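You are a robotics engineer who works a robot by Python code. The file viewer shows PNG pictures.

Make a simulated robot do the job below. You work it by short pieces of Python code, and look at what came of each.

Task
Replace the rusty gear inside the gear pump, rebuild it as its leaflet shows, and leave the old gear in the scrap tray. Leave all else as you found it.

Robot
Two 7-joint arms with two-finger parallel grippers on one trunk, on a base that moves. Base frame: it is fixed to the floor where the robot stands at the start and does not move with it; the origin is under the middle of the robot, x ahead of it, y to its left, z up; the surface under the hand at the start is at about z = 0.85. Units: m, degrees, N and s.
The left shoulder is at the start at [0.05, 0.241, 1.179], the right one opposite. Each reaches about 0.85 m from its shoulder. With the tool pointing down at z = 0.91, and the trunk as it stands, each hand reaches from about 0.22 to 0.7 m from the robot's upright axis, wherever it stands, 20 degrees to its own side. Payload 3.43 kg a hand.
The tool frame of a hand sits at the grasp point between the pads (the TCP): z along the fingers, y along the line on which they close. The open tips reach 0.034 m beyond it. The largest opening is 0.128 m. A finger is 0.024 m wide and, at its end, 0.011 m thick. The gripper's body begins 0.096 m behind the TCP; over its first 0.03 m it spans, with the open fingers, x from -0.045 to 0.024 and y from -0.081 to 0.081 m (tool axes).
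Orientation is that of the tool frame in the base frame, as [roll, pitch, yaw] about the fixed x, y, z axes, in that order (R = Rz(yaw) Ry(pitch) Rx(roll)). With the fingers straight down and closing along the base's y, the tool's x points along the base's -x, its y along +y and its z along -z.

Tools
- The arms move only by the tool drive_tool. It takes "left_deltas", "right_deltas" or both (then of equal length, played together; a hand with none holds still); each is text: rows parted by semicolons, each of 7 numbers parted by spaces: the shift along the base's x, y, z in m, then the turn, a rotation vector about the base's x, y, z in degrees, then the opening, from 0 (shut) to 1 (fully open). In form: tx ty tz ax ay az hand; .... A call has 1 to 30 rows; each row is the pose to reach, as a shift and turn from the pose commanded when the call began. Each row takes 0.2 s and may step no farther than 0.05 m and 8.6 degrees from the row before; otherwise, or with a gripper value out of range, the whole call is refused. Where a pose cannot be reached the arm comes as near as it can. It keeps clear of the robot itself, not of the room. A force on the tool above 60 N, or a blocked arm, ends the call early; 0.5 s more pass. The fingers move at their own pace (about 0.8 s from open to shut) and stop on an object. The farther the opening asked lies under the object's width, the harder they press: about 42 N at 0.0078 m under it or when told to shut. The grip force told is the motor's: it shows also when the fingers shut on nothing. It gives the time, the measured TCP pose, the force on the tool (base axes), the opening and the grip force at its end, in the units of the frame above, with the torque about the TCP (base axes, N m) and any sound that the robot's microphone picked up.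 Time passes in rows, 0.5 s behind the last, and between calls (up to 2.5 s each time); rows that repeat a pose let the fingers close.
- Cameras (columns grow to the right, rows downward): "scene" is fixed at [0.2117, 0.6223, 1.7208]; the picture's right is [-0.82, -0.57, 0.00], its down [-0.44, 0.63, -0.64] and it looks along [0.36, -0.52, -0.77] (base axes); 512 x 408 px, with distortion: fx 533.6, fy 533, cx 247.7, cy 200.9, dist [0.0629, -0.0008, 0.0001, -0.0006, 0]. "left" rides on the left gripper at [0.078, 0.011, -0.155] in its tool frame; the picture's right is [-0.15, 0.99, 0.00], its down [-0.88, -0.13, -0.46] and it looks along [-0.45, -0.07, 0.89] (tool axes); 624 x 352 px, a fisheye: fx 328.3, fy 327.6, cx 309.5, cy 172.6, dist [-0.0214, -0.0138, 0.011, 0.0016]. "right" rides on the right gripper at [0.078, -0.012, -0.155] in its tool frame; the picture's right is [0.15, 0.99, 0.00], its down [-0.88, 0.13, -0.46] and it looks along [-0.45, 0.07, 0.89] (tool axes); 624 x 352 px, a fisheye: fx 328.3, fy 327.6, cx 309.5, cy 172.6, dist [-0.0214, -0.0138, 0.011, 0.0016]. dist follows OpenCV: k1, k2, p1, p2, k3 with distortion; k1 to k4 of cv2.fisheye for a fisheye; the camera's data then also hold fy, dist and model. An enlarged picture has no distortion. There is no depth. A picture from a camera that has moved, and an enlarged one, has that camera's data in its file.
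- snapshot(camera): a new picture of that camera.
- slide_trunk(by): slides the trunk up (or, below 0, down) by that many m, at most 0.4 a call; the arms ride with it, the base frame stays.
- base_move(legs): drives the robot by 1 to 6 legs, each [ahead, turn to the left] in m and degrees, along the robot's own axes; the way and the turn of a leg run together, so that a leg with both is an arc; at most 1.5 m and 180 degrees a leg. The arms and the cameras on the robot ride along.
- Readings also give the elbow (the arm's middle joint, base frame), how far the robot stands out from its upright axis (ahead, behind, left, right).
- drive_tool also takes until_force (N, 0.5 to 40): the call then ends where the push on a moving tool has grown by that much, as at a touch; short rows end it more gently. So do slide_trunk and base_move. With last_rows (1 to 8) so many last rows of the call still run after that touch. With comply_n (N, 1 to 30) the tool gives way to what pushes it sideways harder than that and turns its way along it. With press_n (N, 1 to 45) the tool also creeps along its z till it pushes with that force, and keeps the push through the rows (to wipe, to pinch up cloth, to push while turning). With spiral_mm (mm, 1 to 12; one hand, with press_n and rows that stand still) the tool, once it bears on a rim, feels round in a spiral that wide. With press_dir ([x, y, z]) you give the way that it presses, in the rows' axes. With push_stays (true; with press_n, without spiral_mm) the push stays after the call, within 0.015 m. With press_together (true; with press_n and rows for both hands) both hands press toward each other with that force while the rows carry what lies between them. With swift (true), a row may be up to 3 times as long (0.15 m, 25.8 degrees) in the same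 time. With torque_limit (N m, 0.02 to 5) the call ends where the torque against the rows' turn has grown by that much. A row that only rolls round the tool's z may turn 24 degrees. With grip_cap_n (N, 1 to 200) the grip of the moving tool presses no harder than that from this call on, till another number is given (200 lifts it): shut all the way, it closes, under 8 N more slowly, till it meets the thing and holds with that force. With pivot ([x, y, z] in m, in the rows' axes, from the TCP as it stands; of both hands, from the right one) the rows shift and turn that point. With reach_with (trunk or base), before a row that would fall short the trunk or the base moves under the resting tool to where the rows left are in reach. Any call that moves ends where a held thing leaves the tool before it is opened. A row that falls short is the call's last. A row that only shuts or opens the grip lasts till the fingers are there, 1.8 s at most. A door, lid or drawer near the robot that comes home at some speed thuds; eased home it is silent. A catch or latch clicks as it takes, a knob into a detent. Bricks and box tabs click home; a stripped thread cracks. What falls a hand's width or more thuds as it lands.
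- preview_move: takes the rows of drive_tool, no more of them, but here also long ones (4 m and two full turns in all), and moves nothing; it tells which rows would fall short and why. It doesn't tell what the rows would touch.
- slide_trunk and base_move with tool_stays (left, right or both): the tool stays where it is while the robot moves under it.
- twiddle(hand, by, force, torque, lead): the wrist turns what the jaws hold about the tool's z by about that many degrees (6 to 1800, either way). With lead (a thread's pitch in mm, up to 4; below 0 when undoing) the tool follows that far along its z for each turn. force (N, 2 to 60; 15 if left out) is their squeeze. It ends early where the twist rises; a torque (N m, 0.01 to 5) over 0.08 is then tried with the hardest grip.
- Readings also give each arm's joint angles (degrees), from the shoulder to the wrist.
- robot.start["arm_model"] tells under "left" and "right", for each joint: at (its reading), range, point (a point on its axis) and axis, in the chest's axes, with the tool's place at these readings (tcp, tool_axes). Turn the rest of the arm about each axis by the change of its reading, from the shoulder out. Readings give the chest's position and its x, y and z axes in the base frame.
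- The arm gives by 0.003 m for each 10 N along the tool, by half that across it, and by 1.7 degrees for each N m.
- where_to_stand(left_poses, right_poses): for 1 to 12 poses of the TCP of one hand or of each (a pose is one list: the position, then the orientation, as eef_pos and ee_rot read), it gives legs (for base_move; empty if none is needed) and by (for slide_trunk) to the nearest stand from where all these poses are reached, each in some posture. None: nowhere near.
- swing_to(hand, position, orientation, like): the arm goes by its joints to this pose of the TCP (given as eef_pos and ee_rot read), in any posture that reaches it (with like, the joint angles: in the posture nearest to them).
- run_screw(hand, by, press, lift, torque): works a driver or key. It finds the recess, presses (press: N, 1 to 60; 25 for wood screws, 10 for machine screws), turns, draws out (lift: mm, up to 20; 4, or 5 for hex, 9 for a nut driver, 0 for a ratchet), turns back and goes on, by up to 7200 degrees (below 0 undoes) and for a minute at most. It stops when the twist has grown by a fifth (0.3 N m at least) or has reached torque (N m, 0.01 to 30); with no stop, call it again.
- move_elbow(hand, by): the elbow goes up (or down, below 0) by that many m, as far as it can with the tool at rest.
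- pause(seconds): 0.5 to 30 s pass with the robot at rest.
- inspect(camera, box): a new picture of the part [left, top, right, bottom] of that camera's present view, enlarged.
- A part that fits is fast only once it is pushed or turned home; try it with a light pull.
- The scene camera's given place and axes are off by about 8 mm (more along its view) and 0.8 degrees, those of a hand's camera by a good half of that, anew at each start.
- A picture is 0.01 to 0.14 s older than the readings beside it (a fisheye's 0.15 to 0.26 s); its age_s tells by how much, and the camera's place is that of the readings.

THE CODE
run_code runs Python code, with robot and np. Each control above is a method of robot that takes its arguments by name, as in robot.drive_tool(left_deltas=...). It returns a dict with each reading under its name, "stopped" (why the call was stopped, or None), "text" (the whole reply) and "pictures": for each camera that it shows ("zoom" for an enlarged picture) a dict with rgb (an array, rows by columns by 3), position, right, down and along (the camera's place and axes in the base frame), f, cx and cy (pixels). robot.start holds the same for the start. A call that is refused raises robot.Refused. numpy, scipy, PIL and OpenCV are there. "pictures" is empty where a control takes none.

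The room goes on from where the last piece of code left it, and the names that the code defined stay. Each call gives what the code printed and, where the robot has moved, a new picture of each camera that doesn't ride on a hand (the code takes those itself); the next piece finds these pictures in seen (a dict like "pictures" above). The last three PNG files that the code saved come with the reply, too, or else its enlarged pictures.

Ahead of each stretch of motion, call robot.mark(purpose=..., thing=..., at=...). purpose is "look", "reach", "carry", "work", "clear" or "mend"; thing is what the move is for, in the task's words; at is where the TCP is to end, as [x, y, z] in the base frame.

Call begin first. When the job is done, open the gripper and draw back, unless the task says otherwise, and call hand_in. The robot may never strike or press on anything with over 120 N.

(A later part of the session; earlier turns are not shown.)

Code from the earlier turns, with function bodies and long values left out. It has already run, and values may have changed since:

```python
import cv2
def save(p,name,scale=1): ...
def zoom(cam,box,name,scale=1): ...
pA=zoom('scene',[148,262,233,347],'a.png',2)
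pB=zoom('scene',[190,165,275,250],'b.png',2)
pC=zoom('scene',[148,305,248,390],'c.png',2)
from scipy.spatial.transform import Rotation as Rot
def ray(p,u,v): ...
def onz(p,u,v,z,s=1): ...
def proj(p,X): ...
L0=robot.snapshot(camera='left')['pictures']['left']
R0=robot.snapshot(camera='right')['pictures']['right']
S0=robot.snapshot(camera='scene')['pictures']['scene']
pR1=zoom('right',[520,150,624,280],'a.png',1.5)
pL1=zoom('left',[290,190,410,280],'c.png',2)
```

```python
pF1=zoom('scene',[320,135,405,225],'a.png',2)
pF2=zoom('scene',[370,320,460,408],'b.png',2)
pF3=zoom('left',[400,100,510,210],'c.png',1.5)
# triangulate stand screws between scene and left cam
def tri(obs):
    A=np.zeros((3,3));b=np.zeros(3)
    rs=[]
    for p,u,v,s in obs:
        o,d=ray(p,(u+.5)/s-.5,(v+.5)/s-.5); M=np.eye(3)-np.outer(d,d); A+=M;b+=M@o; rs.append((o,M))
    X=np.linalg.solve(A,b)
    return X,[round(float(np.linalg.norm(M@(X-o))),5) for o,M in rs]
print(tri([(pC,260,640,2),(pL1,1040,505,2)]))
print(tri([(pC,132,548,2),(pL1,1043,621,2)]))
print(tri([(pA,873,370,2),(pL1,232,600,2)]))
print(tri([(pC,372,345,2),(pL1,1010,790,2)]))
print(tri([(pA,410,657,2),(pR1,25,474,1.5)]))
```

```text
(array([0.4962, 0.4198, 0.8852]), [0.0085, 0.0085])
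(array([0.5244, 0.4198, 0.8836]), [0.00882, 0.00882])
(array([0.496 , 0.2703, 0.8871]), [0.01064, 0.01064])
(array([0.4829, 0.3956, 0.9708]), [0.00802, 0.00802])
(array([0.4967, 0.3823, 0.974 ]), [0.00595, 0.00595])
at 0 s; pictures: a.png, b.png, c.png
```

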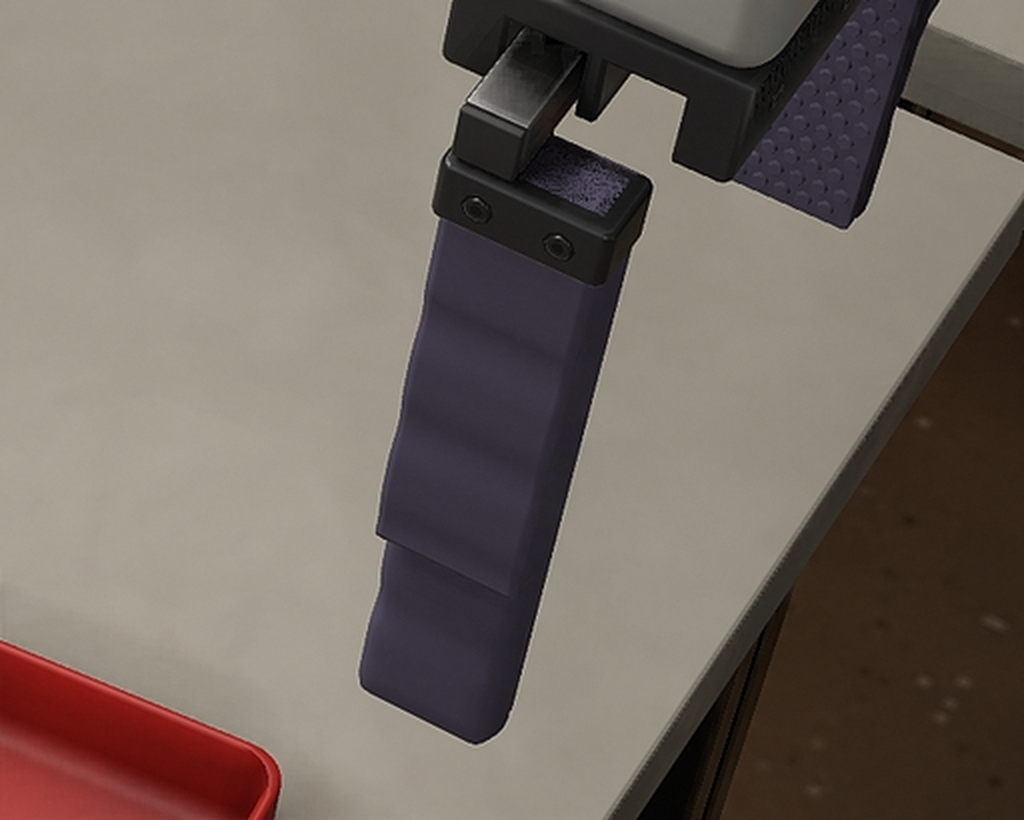

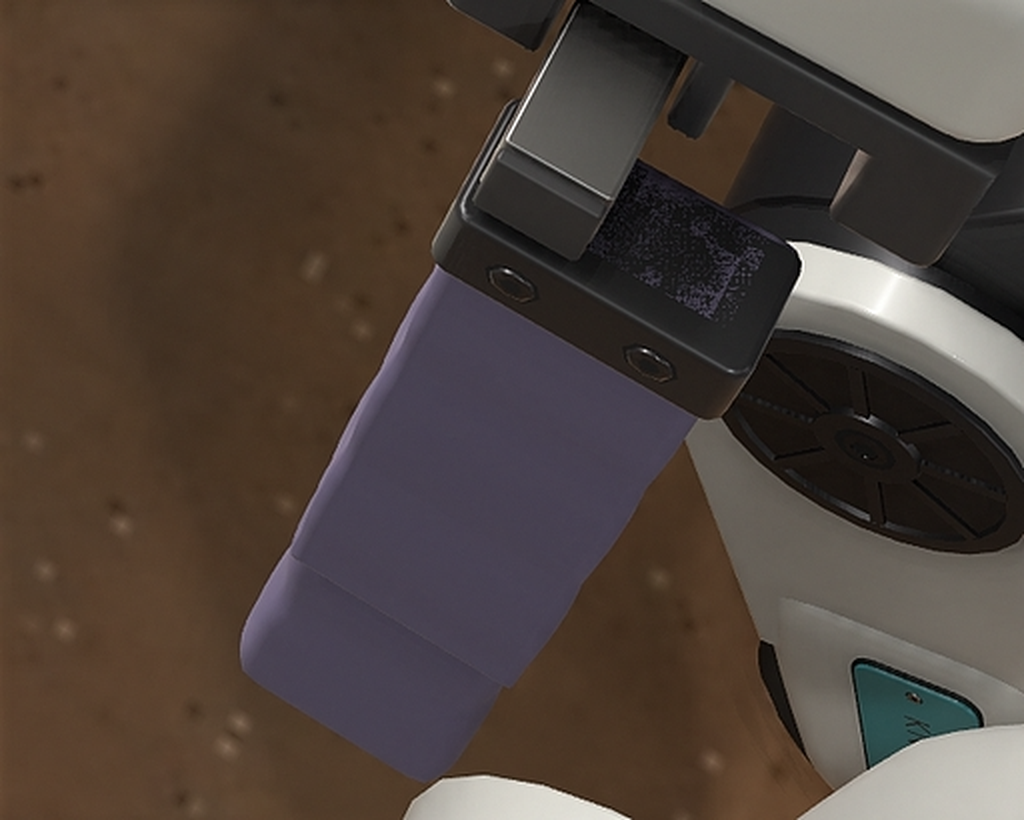

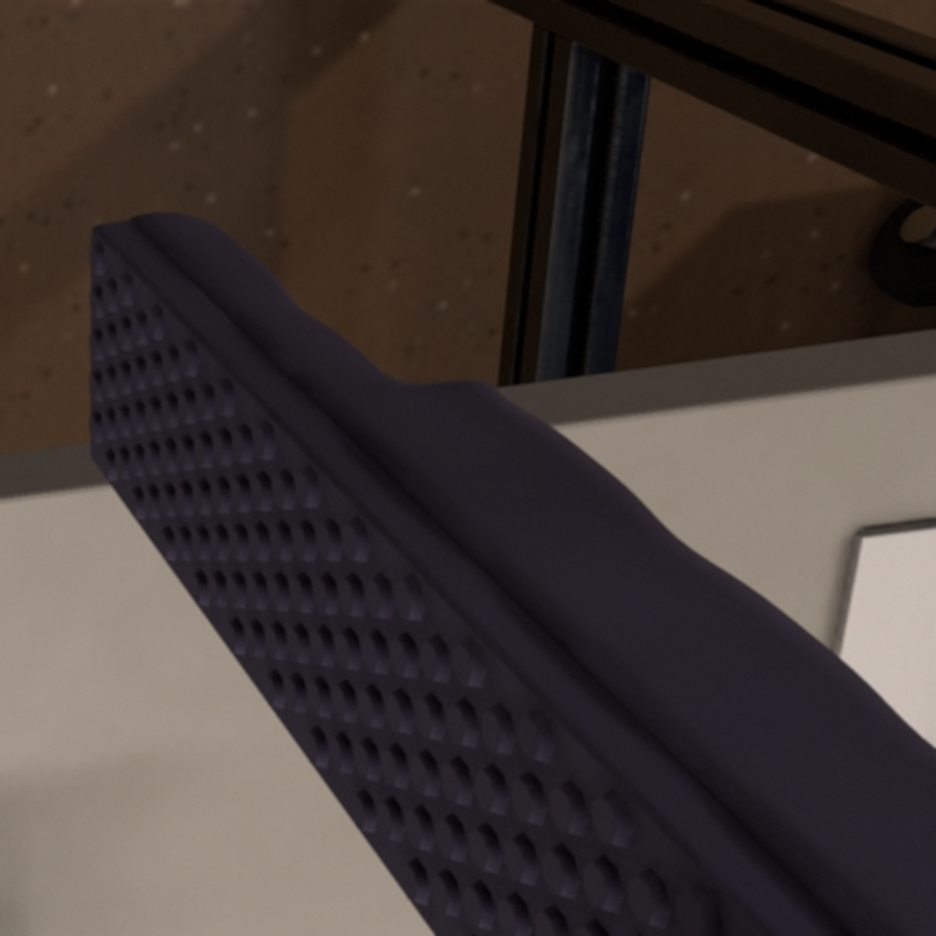

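```python
ST={'r':robot.start}
def Rof(e): return Rot.from_euler('xyz',e,degrees=True)
def Rdown(yaw): return Rof([180,0,yaw])
def cur(h='left'):
    r=ST['r']; return np.array(r[h+'_eef_pos'],float),Rof(r[h+'_ee_rot'])
def fmt(rows): return '; '.join(' '.join('%.5f'%x for x in row) for row in rows)
def show(r,h='left'):
    ST['r']=r
    print('t',r['clock'],'pos',r[h+'_eef_pos'],'rot',r[h+'_ee_rot'],'F',r[h+'_wrist_force'],'T',r[h+'_wrist_torque'],'gap',r[h+'_finger_gap'],'grip',r[h+'_grip_force'],'stopped',r['stopped'])
    return r
def line_rows(dp,rv,g0,g1,vmax=0.04,wmax=8.0,nmin=2):
    dp=np.array(dp,float);rv=np.array(rv,float)
    n=nmin
    while True:
        t=np.arange(n+1)/n
        s=0.5*t+0.5*(3*t**2-2*t**3)
        m=np.diff(s).max()
        if m*np.linalg.norm(dp)<=vmax and m*np.linalg.norm(rv)<=wmax: break
        n+=1
    return [list(dp*k)+list(rv*k)+[g0+(g1-g0)*k] for k in s[1:]]
def rows_to(P,yaw,g0,g1,h='left',**k):
    p,R=cur(h)
    rv=(Rdown(yaw)*R.inv()).as_rotvec(degrees=True)
    return line_rows(np.array(P)-p,rv,g0,g1,**k)
rows=rows_to([0.51,0.315,1.07],-90,1,0.4)
print(len(rows))
print(robot.preview_move(left_deltas=fmt(rows))['text'])
for P in ([0.635,0.09,0.92],[0.48,0.08,0.92],[0.45,0.52,0.89],[0.55,0.52,0.89],[0.42,0.2,0.89]):
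    p,R=cur(); 
    rr=[list(np.array([0.51,0.315,1.07])-p)+[0,0,90,0.4],list(np.array([P[0],P[1],1.05])-p)+[0,0,90,0.4],list(np.array(P)-p)+[0,0,90,0.4]]
    print(P,robot.preview_move(left_deltas=fmt(rr))['text'])
```

```text
14
every row is in reach
[0.635, 0.09, 0.92] left hand would fall short: row 2, 3 (row 2: joint 1, 2 at its end (1 is at the shoulder); short by 0.166 m and 0.0 degrees; another posture of the arm reaches the last pose; with reach_with the robot looks for a place from which the rows are in reach)
[0.48, 0.08, 0.92] left hand would fall short: row 2, 3 (row 2: joint 1, 2 at its end (1 is at the shoulder); short by 0.081 m and 0.0 degrees; another posture of the arm reaches the last pose; with reach_with the robot looks for a place from which the rows are in reach)
[0.45, 0.52, 0.89] every row is in reach
[0.55, 0.52, 0.89] left hand would fall short: row 3 (row 3: joint 1, 2 at its end (1 is at the shoulder); short by 0.011 m and 0.0 degrees; another posture of the arm reaches the last pose; with reach_with the robot looks for a place from which the rows are in reach)
[0.42, 0.2, 0.89] every row is in reach
at 0 s; pictures: scene
```

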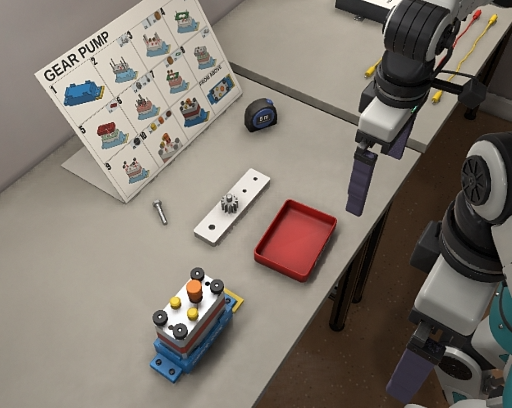

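```python
from scipy.optimize import least_squares
AM=robot.start['arm_model']
def fk(h,q,chest=np.array([0,0,1.1786]),full=False):
    m=AM[h]; R=np.eye(3); t=np.zeros(3); pts=[]
    for i in range(7):
        a=np.array(m['axis'][i]);a/=np.linalg.norm(a);p=np.array(m['point'][i])
        pts.append(R@p+t+chest)
        Ri=Rot.from_rotvec(a*np.radians(q[i]-m['at'][i])).as_matrix()
        ti=p-Ri@p
        t=R@ti+t; R=R@Ri
    P=R@np.array(m['tcp'])+t+chest
    Rt=R@np.array(m['tool_axes']).T
    return (P,Rt,pts) if full else (P,Rt)
def ik(h,P,R,q0,chest=np.array([0,0,1.1786]),w=2e-5):
    rg=np.array(AM[h]['range'])
    def f(q):
        p,r=fk(h,q,chest)
        return np.r_[p-P,0.3*(Rot.from_matrix(r)*R.inv()).as_rotvec(),w*(q-q0)]
    s=least_squares(f,np.clip(q0,rg[:,0]+3,rg[:,1]-3),bounds=(rg[:,0]+2,rg[:,1]-2))
    return s.x,np.linalg.norm(s.fun[:6])
for q0 in ([100,30,80,70,70,95,0],[90,40,70,60,60,90,0],[110,30,90,70,-70,-95,0],[100,30,-80,70,70,95,0]):
  print('seed',q0)
  for P in ([0.51,0.315,1.07],[0.51,0.33,0.98],[0.635,0.09,0.92],[0.635,0.09,1.03],[0.48,0.08,0.92],[0.45,0.52,0.89],[0.42,0.2,0.89]):
    q,e=ik('left',np.array(P),Rdown(-90),np.array(q0,float))
    print(P,np.round(q),round(e,4),fk('left',q,full=True)[2][3])
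```

```text
seed [100, 30, 80, 70, 70, 95, 0]
[0.51, 0.315, 1.07] [ 94. -21.  74. 104.  90. 113. 170.] 0.1657 [0.345  0.1478 1.2072]
[0.51, 0.33, 0.98] [133. -16. 145. 119.  90.  39. 170.] 0.1353 [0.2805 0.1666 1.3732]
[0.635, 0.09, 0.92] [111. -21. 145.  93. 108.  52. 170.] 0.2515 [0.3296 0.1406 1.2692]
[0.635, 0.09, 1.03] [125. -21. 145. 101. 101.  57. 170.] 0.2776 [0.2987 0.1406 1.3354]
[0.48, 0.08, 0.92] [121. -21. 145. 116.  98.  62. 170.] 0.2281 [0.3103 0.1406 1.3153]
[0.45, 0.52, 0.89] [101.  -3. 113.  97.  90.  66. 170.] 0.0683 [0.3559 0.2408 1.2328]
[0.42, 0.2, 0.89] [123. -21. 145. 124.  96.  52. 170.] 0.1285 [0.306  0.1406 1.323 ]
seed [90, 40, 70, 60, 60, 90, 0]
[0.51, 0.315, 1.07] [ 94. -21.  74. 104.  90. 113. 170.] 0.1657 [0.345  0.1478 1.2072]
[0.51, 0.33, 0.98] [133. -16. 145. 119.  90.  39. 170.] 0.1353 [0.2805 0.1666 1.3732]
[0.635, 0.09, 0.92] [111. -21. 145.  93. 108.  52. 170.] 0.2515 [0.3296 0.1406 1.2692]
[0.635, 0.09, 1.03] [125. -21. 145. 101. 101.  57. 170.] 0.2776 [0.2987 0.1406 1.3354]
[0.48, 0.08, 0.92] [121. -21. 145. 116.  98.  62. 170.] 0.2281 [0.3103 0.1406 1.3153]
[0.45, 0.52, 0.89] [101.  -3. 113.  97.  90.  66. 170.] 0.0683 [0.3559 0.2408 1.2328]
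[0.42, 0.2, 0.89] [123. -21. 145. 124.  96.  52. 170.] 0.1285 [0.306  0.1406 1.323 ]
seed [110, 30, 90, 70, -70, -95, 0]
[0.51, 0.315, 1.07] [ 134.  -21.  136.   83. -135.  -75.   51.] 0.0 [0.2725 0.1429 1.3719]
[0.51, 0.33, 0.98] [ 123.  -21.  134.   87. -126.  -66.   45.] 0.0 [0.3034 0.1432 1.3293]
[0.635, 0.09, 0.92] [  97.  -21.  145.   22. -142.  -79.   97.] 0.0012 [0.3433 0.1406 1.1987]
[0.635, 0.09, 1.03] [ 97. -21.  81.  14. -80. -99.  98.] 0.0 [0.3436 0.1483 1.2199]
[0.48, 0.08, 0.92] [  88.  -21.  145.    4. -145.  -99.  109.] 0.1193 [0.3429 0.1406 1.1531]
[0.45, 0.52, 0.89] [ 84.  -5.  92.  81. -85. -87.  14.] 0.0 [0.3589 0.2341 1.146 ]
[0.42, 0.2, 0.89] [ 120.  -21.  145.  100. -116.  -58.   35.] 0.0946 [0.3112 0.1406 1.3134]
seed [100, 30, -80, 70, 70, 95, 0]
[0.51, 0.315, 1.07] [ 129.   44. -128.   83.  -62.   86.  -61.] 0.0 [0.2389 0.4444 1.3183]
[0.51, 0.33, 0.98] [ 124.   46. -135.   87.  -65.   74.  -61.] 0.0 [0.2466 0.453  1.2926]
[0.635, 0.09, 0.92] [  98.   -8. -145.   25.  -34.   77.  -68.] 0.0 [0.355  0.1882 1.205 ]
[0.635, 0.09, 1.03] [ 104.  -10. -145.   14.  -31.   92.  -72.] 0.0001 [0.3474 0.1739 1.2382]
[0.48, 0.08, 0.92] [ 124.    4. -145.   90.  -42.   49.  -41.] 0.0 [0.3149 0.2503 1.3407]
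[0.45, 0.52, 0.89] [ 106.   72. -120.   81.  -83.   76.  -84.] 0.0 [0.1585 0.5315 1.1986]
[0.42, 0.2, 0.89] [ 114.   40. -130.  112.  -81.   61.  -27.] 0.0 [0.2825 0.4271 1.2672]
at 0 s; pictures: none, as the robot has not moved
```

```python
q0=np.array([100,35,-95,75,-85,95,-60.])
for P in ([0.42,0.315,1.13],[0.51,0.315,1.07],[0.51,0.33,0.98],[0.635,0.09,0.92],[0.635,0.09,1.03],[0.48,0.08,0.92],[0.45,0.52,0.89],[0.55,0.5,0.89],[0.42,0.2,0.89],[0.42,0.35,0.885]):
    q,e=ik('left',np.array(P),Rdown(-90),q0)
    print(P,np.round(q),round(e,4),fk('left',q,full=True)[2][3])
qs=np.array(robot.start['left_joint angles'])
for Pt,yw in (([0.42,0.315,1.13],-135),([0.48,0.315,1.10],-90)):
    qt,e=ik('left',np.array(Pt),Rdown(yw),q0)
    print(np.round(qt))
    for s in np.linspace(0,1,9):
        P,R,pts=fk('left',qs+(qt-qs)*s,full=True); print(round(s,2),P,R[:,2],pts[3])
print(robot.where_to_stand(left_poses=[[0.635,0.09,0.92,180,0,-90],[0.635,0.09,1.0,180,0,-90],[0.51,0.33,0.98,180,0,-90],[0.48,0.08,0.9,180,0,-90],[0.5,0.5,0.885,180,0,-90]])['text'])
```

```text
[0.42, 0.315, 1.13] [115.  59. -88. 100. -72. 111. -45.] 0.0 [0.2089 0.4973 1.2537]
[0.51, 0.315, 1.07] [107.  50. -92.  83. -80. 102. -56.] 0.0 [0.2573 0.4641 1.2404]
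[0.51, 0.33, 0.98] [ 98.  53. -95.  87. -85.  92. -57.] 0.0 [0.2487 0.4784 1.2062]
[0.635, 0.09, 0.92] [ 89.  -2. -95.  25. -86.  87. -63.] 0.0 [0.3588 0.2081 1.1711]
[0.635, 0.09, 1.03] [ 99.  -7. -93.  14. -83.  97. -68.] 0.0001 [0.3514 0.1816 1.2248]
[0.48, 0.08, 0.92] [ 92.  23. -96.  90. -89.  84. -24.] 0.0 [0.3424 0.3459 1.1844]
[0.45, 0.52, 0.89] [  91.   74. -101.   81.  -88.   80.  -83.] 0.0 [0.1539 0.5339 1.1766]
[0.55, 0.5, 0.89] [ 88.  53. -97.  52. -86.  82. -91.] 0.0 [0.2532 0.4759 1.1673]
[0.42, 0.2, 0.89] [ 89.  48. -99. 112. -94.  81. -26.] 0.0 [0.2725 0.4578 1.1727]
[0.42, 0.35, 0.885] [  91.   69. -102.  108.  -93.   80.  -50.] 0.0 [0.1804 0.5231 1.1763]
[112.  59. -84. 100. -73. 112. -90.]
0.0 [0.2014 0.3136 1.1948] [-0.001   0.0003 -1.    ] [0.0094 0.5155 1.3185]
0.12 [0.2215 0.3357 1.1895] [ 0.0451 -0.1361 -0.9897] [0.0067 0.5328 1.2764]
0.25 [0.2448 0.3511 1.1779] [ 0.0701 -0.2493 -0.9659] [0.0187 0.5446 1.2374]
0.38 [0.2723 0.357  1.1627] [ 0.0701 -0.3298 -0.9415] [0.0434 0.5505 1.2061]
0.5 [0.3028 0.353  1.1475] [ 0.0489 -0.3686 -0.9283] [0.0774 0.5505 1.1864]
0.62 [0.3344 0.3416 1.1349] [ 0.0173 -0.3579 -0.9336] [0.1161 0.5447 1.1807]
0.75 [0.3651 0.3275 1.1266] [-0.0099 -0.2925 -0.9562] [0.1546 0.5334 1.1899]
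0.88 [0.3937 0.3167 1.1242] [-0.0183 -0.1714 -0.985 ] [0.188  0.5173 1.2129]
1.0 [0.42  0.315 1.13 ] [-0.  0. -1.] [0.2121 0.497  1.2476]
[110.  53. -90.  89. -78. 106. -52.]
0.0 [0.2014 0.3136 1.1948] [-0.001   0.0003 -1.    ] [0.0094 0.5155 1.3185]
0.12 [0.2298 0.3366 1.1907] [ 0.0538 -0.1692 -0.9841] [0.0096 0.5343 1.273 ]
0.25 [0.2617 0.3536 1.1777] [ 0.0834 -0.3055 -0.9485] [0.0257 0.5463 1.2312]
0.38 [0.298  0.3597 1.1588] [ 0.082  -0.3993 -0.9131] [0.0551 0.5511 1.1983]
0.5 [0.3372 0.3537 1.1379] [ 0.0544 -0.4426 -0.8951] [0.0941 0.5486 1.1782]
0.62 [0.3764 0.3387 1.1186] [ 0.0142 -0.4279 -0.9037] [0.1375 0.5392 1.1736]
0.75 [0.4134 0.3216 1.1034] [-0.0194 -0.3491 -0.9369] [0.1798 0.5233 1.1851]
0.88 [0.4477 0.3111 1.0955] [-0.0276 -0.2045 -0.9785] [0.2158 0.5018 1.2112]
1.0 [0.48  0.315 1.1  ] [-0.  0. -1.] [0.2411 0.4756 1.2493]
legs: [[0.0, -30.0]]
by: 0.0
at 0 s; pictures: scene
```

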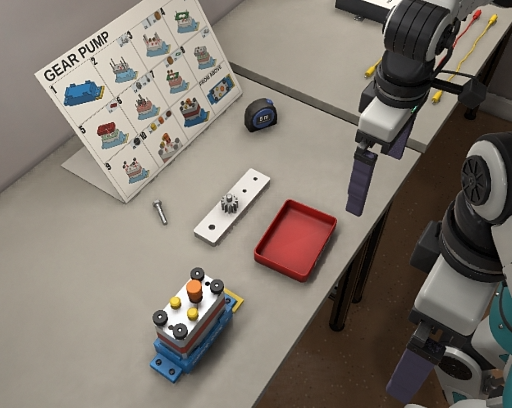

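```python
ch=np.array([0.07,0,1.1786])
qr=np.array(robot.start['right_joint angles'])
for P,ax in (([0.42,-0.12,1.04],80),([0.44,-0.12,1.05],75),([0.46,-0.13,1.05],75)):
    R=Rot.from_euler('x',ax,degrees=True)*Rdown(180)
    q=qr.copy()
    for s in np.linspace(0,1,9)[1:]:
        Ps=np.array([0.437,0.066,1.112])*(1-s)+s*np.array(P)
        q,e=ik('right',Ps,Rot.from_euler('x',ax*s,degrees=True)*Rdown(180),q,chest=ch)
    print(P,np.round(q),round(e,4),fk('right',q,ch,full=True)[2][3],R.as_euler('xyz',degrees=True))
for P in ([0.49,0.315,1.10],[0.51,0.33,0.98],[0.635,0.09,0.92],[0.635,0.09,1.03],[0.48,0.08,0.92],[0.45,0.52,0.89],[0.6,0.5,0.89],[0.42,0.2,0.89],[0.42,0.35,0.885]):
    q,e=ik('left',np.array(P),Rdown(-90),q0,chest=ch)
    print(P,np.round(q),round(e,4))
print([onz(R0,u,v,0.865,2) for u,v in [(478,452),(725,477)]])
```

```text
[0.42, -0.12, 1.04] [  22.   71.  -33.  121.  -34.   51. -170.] 0.0 [ 0.1776 -0.5303  1.0805] [ 100.    0. -180.]
[0.44, -0.12, 1.05] [  49.   74.  -58.  119.  -31.   49. -168.] 0.0 [ 0.2044 -0.5345  1.1206] [ 105.    0. -180.]
[0.46, -0.13, 1.05] [  50.   72.  -57.  114.  -32.   53. -168.] 0.0 [ 0.2137 -0.5304  1.1147] [ 105.    0. -180.]
[0.49, 0.315, 1.1] [112.  61. -89. 104. -74. 107. -45.] 0.0
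[0.51, 0.33, 0.98] [100.  64. -95. 105. -85.  92. -49.] 0.0
[0.635, 0.09, 0.92] [ 91.  15. -96.  65. -87.  85. -41.] 0.0
[0.635, 0.09, 1.03] [101.  14. -92.  62. -81.  95. -42.] 0.0
[0.48, 0.08, 0.92] [ 92.  28. -96. 107. -90.  84. -11.] 0.0
[0.45, 0.52, 0.89] [  93.   87. -102.   97.  -91.   80.  -80.] 0.0
[0.6, 0.5, 0.89] [ 88.  58. -98.  60. -86.  81. -88.] 0.0
[0.42, 0.2, 0.89] [  89.   54. -100.  127.  -97.   82.  -16.] 0.0
[0.42, 0.35, 0.885] [  91.   80. -103.  123.  -96.   80.  -46.] 0.0
[array([ 0.6012, -0.0095,  0.865 ]), array([0.5972, 0.185 , 0.865 ])]
at 0 s; pictures: none, as the robot has not moved
```

```python
def Rside(hd,pitch=0):
    z=np.array([np.cos(np.radians(hd))*np.cos(np.radians(pitch)),np.sin(np.radians(hd))*np.cos(np.radians(pitch)),-np.sin(np.radians(pitch))])
    x=np.array([0,0,1.])-z*z[2];x/=np.linalg.norm(x); return Rot.from_matrix(np.c_[x,np.cross(z,x),z])
for P,hd,pt in (([0.47,-0.11,0.99],65,0),([0.50,-0.11,0.99],60,0),([0.5,-0.12,1.0],70,0)):
    R=Rside(hd,pt); rv=(R*Rdown(180).inv()).as_rotvec()
    q=qr.copy()
    for s in np.linspace(0,1,9)[1:]:
        Ps=np.array([0.437,0.066,1.112])*(1-s)+s*np.array(P)
        q,e=ik('right',Ps,Rot.from_rotvec(rv*s)*Rdown(180),q,chest=ch)
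        print('  ',np.round(q),round(e,4))
    print(P,np.degrees(rv),fk('right',q,ch,full=True)[2][3],R.as_euler('xyz',degrees=True))
```

```text
[105.  13. -80.  94. -67.  91. -84.] 0.0
   [ 98.  25. -79. 102. -66.  81. -79.] 0.0
   [ 90.  37. -77. 109. -64.  71. -75.] 0.0
   [ 81.  48. -75. 114. -61.  59. -75.] 0.0
   [ 71.  59. -74. 118. -56.  46. -78.] 0.0
   [ 58.  66. -70. 121. -44.  34. -86.] 0.0
   [  37.   70.  -59.  123.  -26.   25. -102.] 0.0
   [   8.   67.  -38.  124.  -10.   22. -117.] 0.0
[0.47, -0.11, 0.99] [ 87.2561  55.5883 -87.2561] [ 0.1533 -0.5227  1.0516] [-115.  -90.    0.]
   [105.  13. -80.  94. -68.  90. -84.] 0.0
   [ 98.  26. -79. 101. -67.  80. -79.] 0.0
   [ 90.  37. -77. 108. -65.  69. -75.] 0.0
   [ 81.  49. -75. 113. -63.  57. -74.] 0.0
   [ 71.  58. -74. 117. -58.  44. -76.] 0.0
   [ 57.  65. -70. 120. -47.  31. -84.] 0.0
   [ 35.  68. -56. 121. -31.  22. -98.] 0.0
   [   8.   62.  -35.  122.  -20.   17. -107.] 0.0
[0.5, -0.11, 0.99] [ 90.7287  52.3822 -90.7287] [ 0.1567 -0.51    1.0273] [-120.  -90.    0.]
   [105.  13. -80.  93. -67.  91. -86.] 0.0
   [ 98.  24. -79.  99. -65.  83. -81.] 0.0
   [ 91.  36. -76. 104. -62.  74. -79.] 0.0
   [ 82.  46. -74. 108. -58.  64. -79.] 0.0
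   [ 72.  55. -72. 111. -51.  54. -82.] 0.0
   [ 60.  62. -69. 113. -41.  44. -89.] 0.0
   [ 45.  67. -62. 114. -26.  36. -99.] 0.0
   [  26.   68.  -51.  115.   -8.   30. -112.] 0.0
[0.5, -0.12, 1.0] [ 83.7386  58.6344 -83.7386] [ 0.1888 -0.5229  1.0672] [-110.  -90.    0.]
at 0 s; pictures: none, as the robot has not moved
```

```python
import warnings; warnings.filterwarnings('ignore')
robot.mark(purpose='reach',thing='gear pump',at=[0.272,0.313,1.195])
r=show(robot.base_move(legs=[[0.07,0]])); print(r['robot x, y, heading'],r['chest position'],r['right_eef_pos'])
robot.mark(purpose='look',thing='gear pump, from the side, with the right hand clear of the scrap tray',at=[0.49,-0.12,1.0])
p,R=cur('right'); rv=(Rside(65)*R.inv()).as_rotvec(degrees=True)
rows=line_rows(np.array([0.49,-0.12,1.0])-p,rv,1,1,wmax=8.4)
pv=robot.preview_move(right_deltas=fmt(rows))['text']; print(len(rows),pv)
if 'every row' in pv:
    r=show(robot.drive_tool(right_deltas=fmt(rows)),'right'); print(r['right_joint angles'])
    R1=robot.snapshot(camera='right')['pictures']['right']; save(R1,'a.png',2)
    L1=robot.snapshot(camera='left')['pictures']['left']; save(L1,'b.png',2)
```

```text
t 1.3 pos [0.2722, 0.3136, 1.196] rot [180.0, 0.0, -179.9] F [-0.2, -0.6, 0.5] T [0.01, -0.01, -0.03] gap 0.1281 grip 0.1 stopped None
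[0.0714, -0.0006, 0.1] [0.0697, -0.0004, 1.1788] [0.4357, 0.0668, 1.1123]
21 every row is in reach
t 6.1 pos [0.4905, -0.1216, 1.0] rot [-155.9, -89.6, 41.1] F [0.0, 0.2, 0.1] T [-0.04, -0.01, 0.0] gap 0.1281 grip 0.0 stopped None
[16.9, 69.3, -43.8, 120.3, -5.8, 23.4, -116.6]
at 6 s; pictures: scene, a.png, b.png
```

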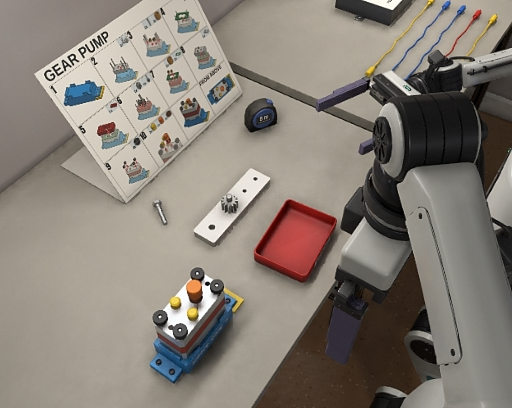

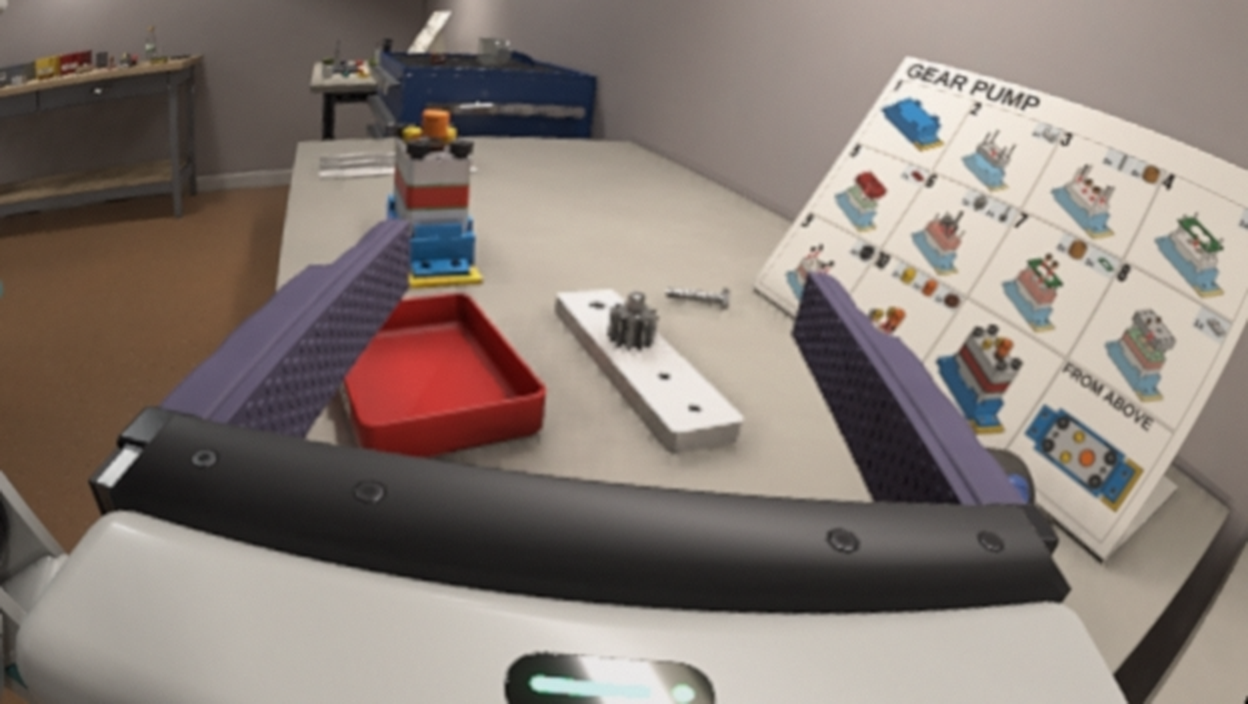

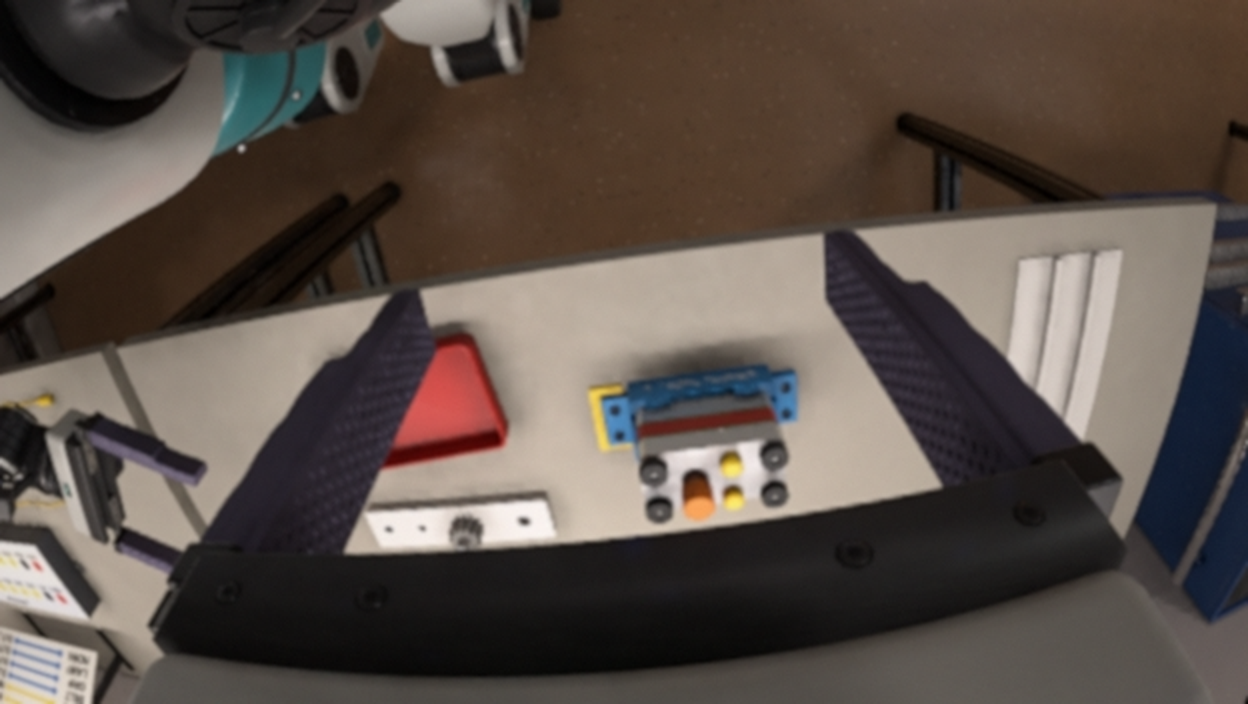

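```python
def meta(p): return {k:(v if k!='rgb' else v.shape) for k,v in p.items()}
pR3=zoom('right',[185,48,250,113],'a.png',2); print(meta(pR3))
pL2=zoom('left',[310,190,400,270],'b.png',2); print(meta(pL2))
pR4=zoom('right',[285,130,350,195],'c.png',2); print(meta(pR4))
ST['L1']=ST['r']
```

```text
{'position': array([ 0.4158, -0.2576,  1.078 ]), 'right': array([ 0.8985, -0.4143,  0.1447]), 'down': array([-0.0766, -0.4728, -0.8778]), 'along': array([ 0.4321,  0.7778, -0.4565]), 'f': 2327.8, 'cx': 1021.1, 'cy': 1023.7, 'age_s': 0.207, 'rgb': (624, 624, 3)}
{'position': array([0.1946, 0.3259, 1.3515]), 'right': array([ 0.1453,  0.9893, -0.0002]), 'down': array([ 0.8805, -0.1293,  0.456 ]), 'along': array([ 0.451 , -0.0664, -0.89  ]), 'f': 2138.9, 'cx': -3.0, 'cy': -82.9, 'age_s': 0.225, 'rgb': (624, 624, 3)}
{'position': array([ 0.4158, -0.2576,  1.078 ]), 'right': array([ 0.8985, -0.4143,  0.1447]), 'down': array([-0.0766, -0.4728, -0.8778]), 'along': array([ 0.4321,  0.7778, -0.4565]), 'f': 2327.8, 'cx': 254.1, 'cy': 384.6, 'age_s': 0.207, 'rgb': (624, 624, 3)}
at 6 s; pictures: a.png, b.png, c.png
```

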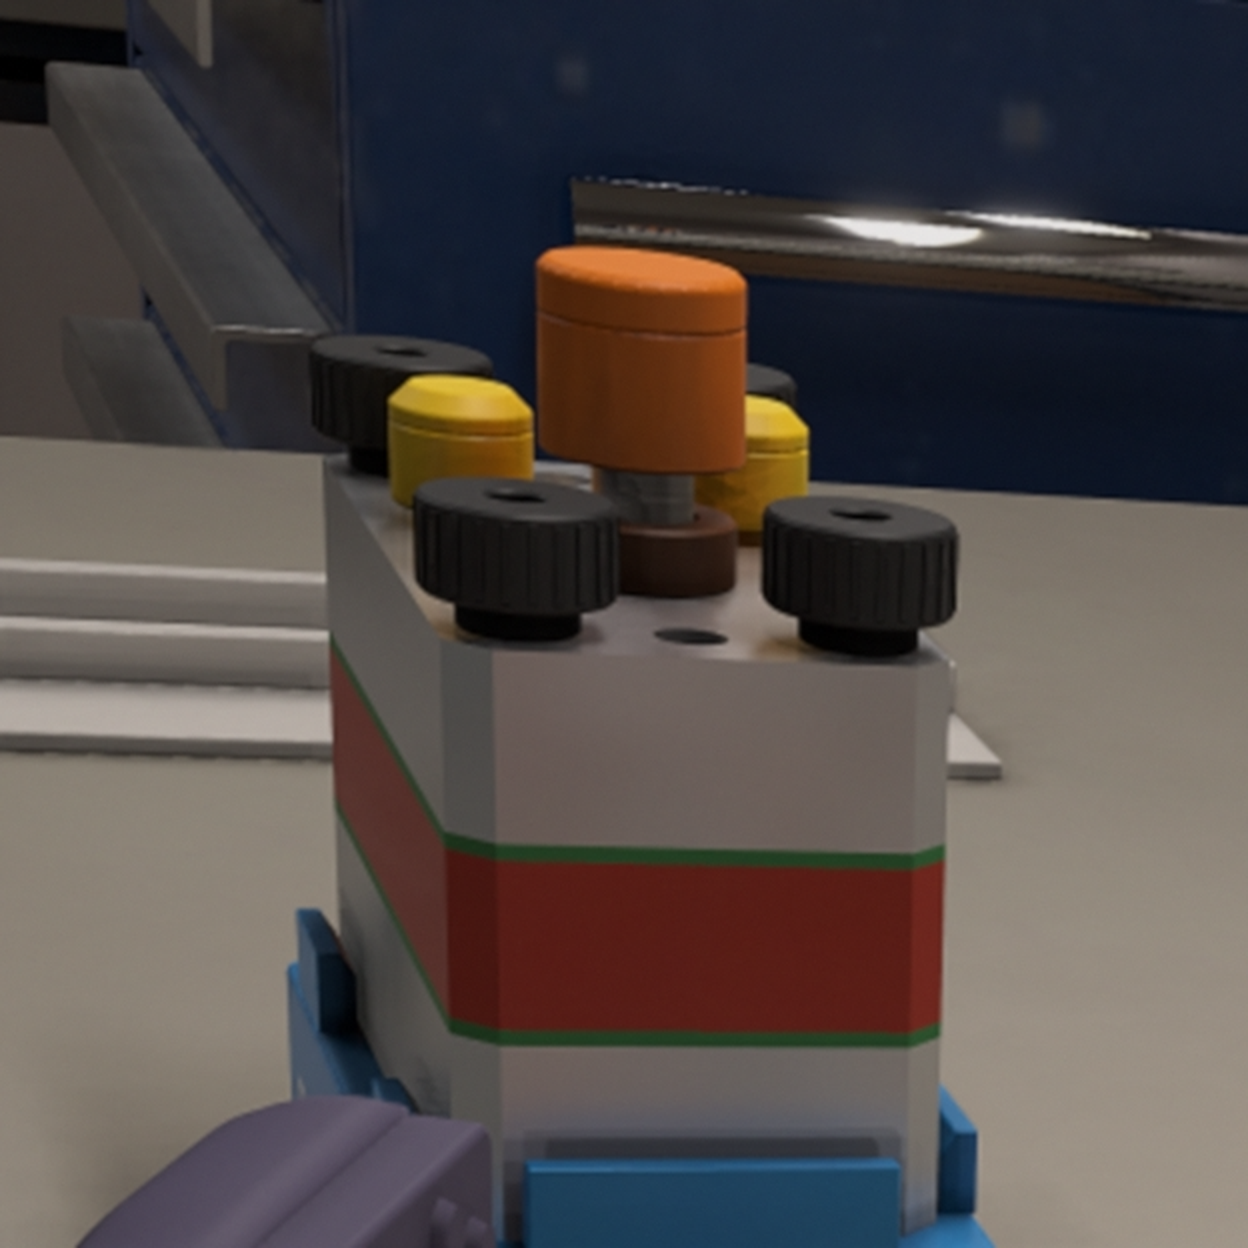

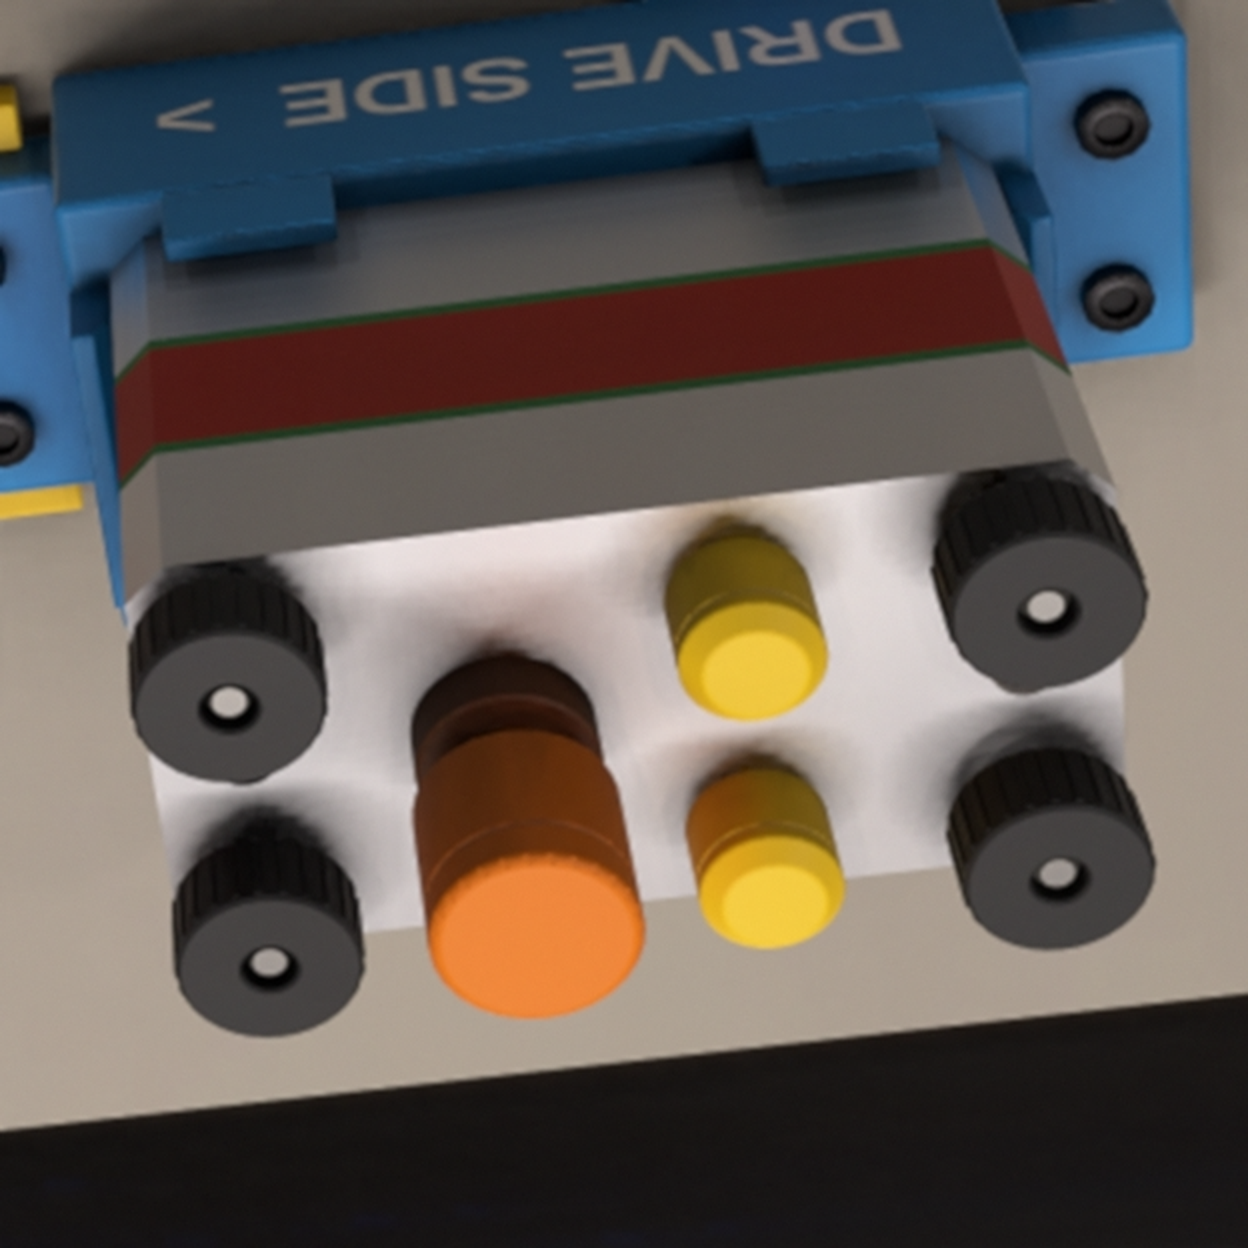

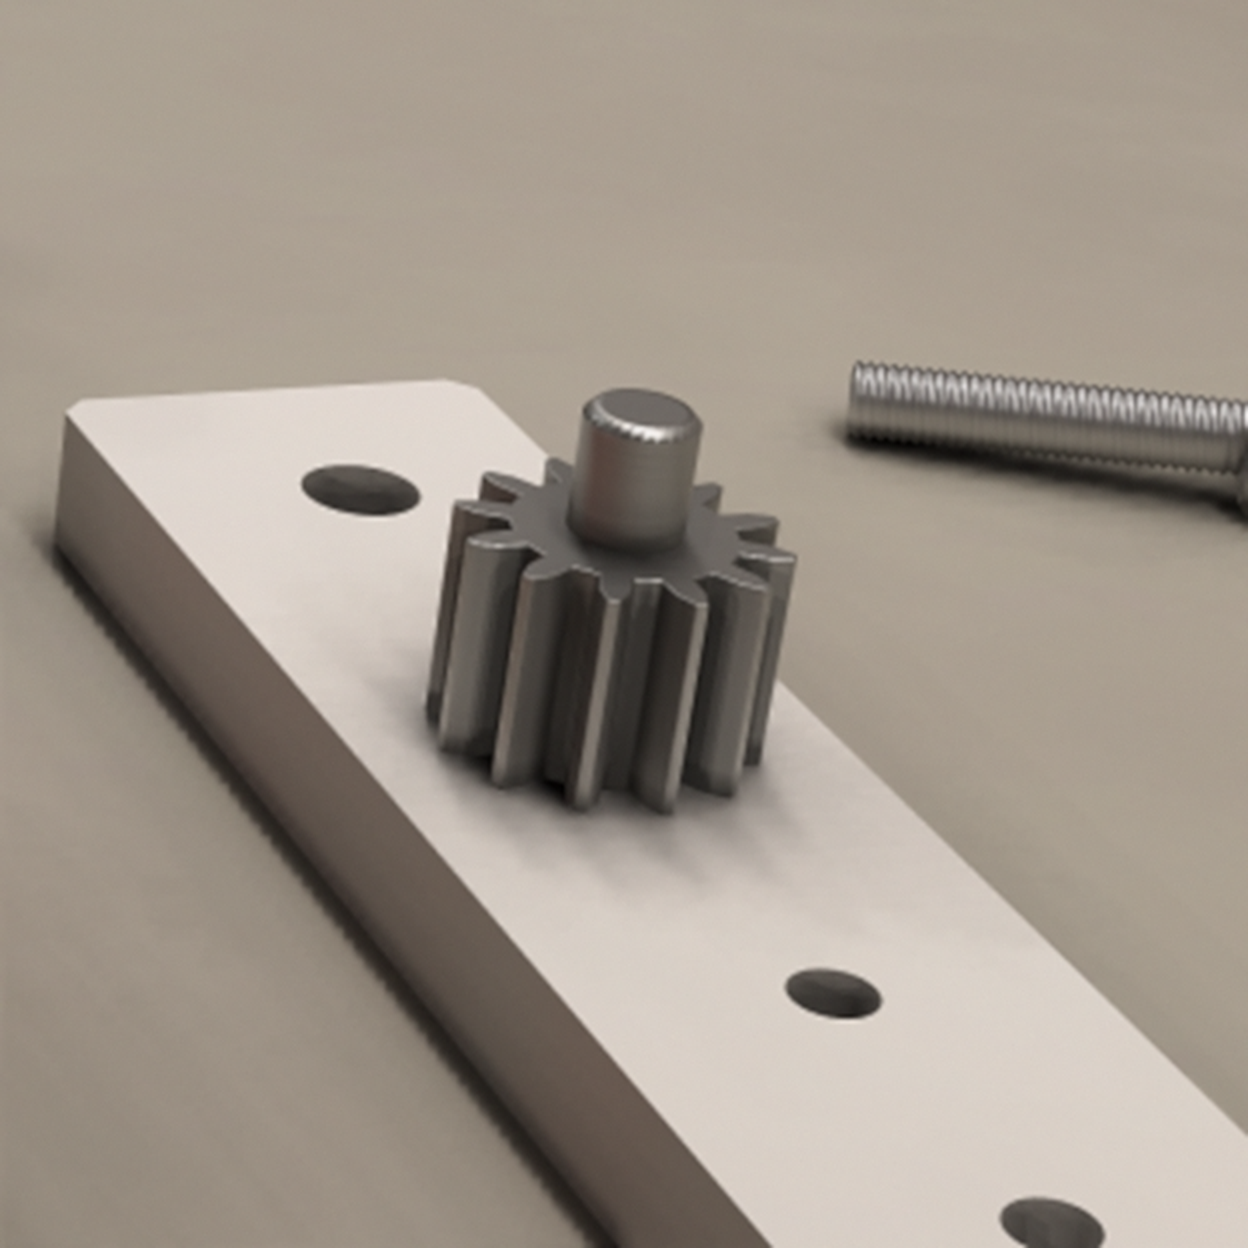

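```python
zoom('right',[445,80,505,140],'a.png',1.6)
zoom('right',[490,110,555,175],'b.png',1.6)
zoom('right',[545,140,615,210],'c.png',1.6)
```

```text
at 6 s; pictures: a.png, b.png, c.png
```

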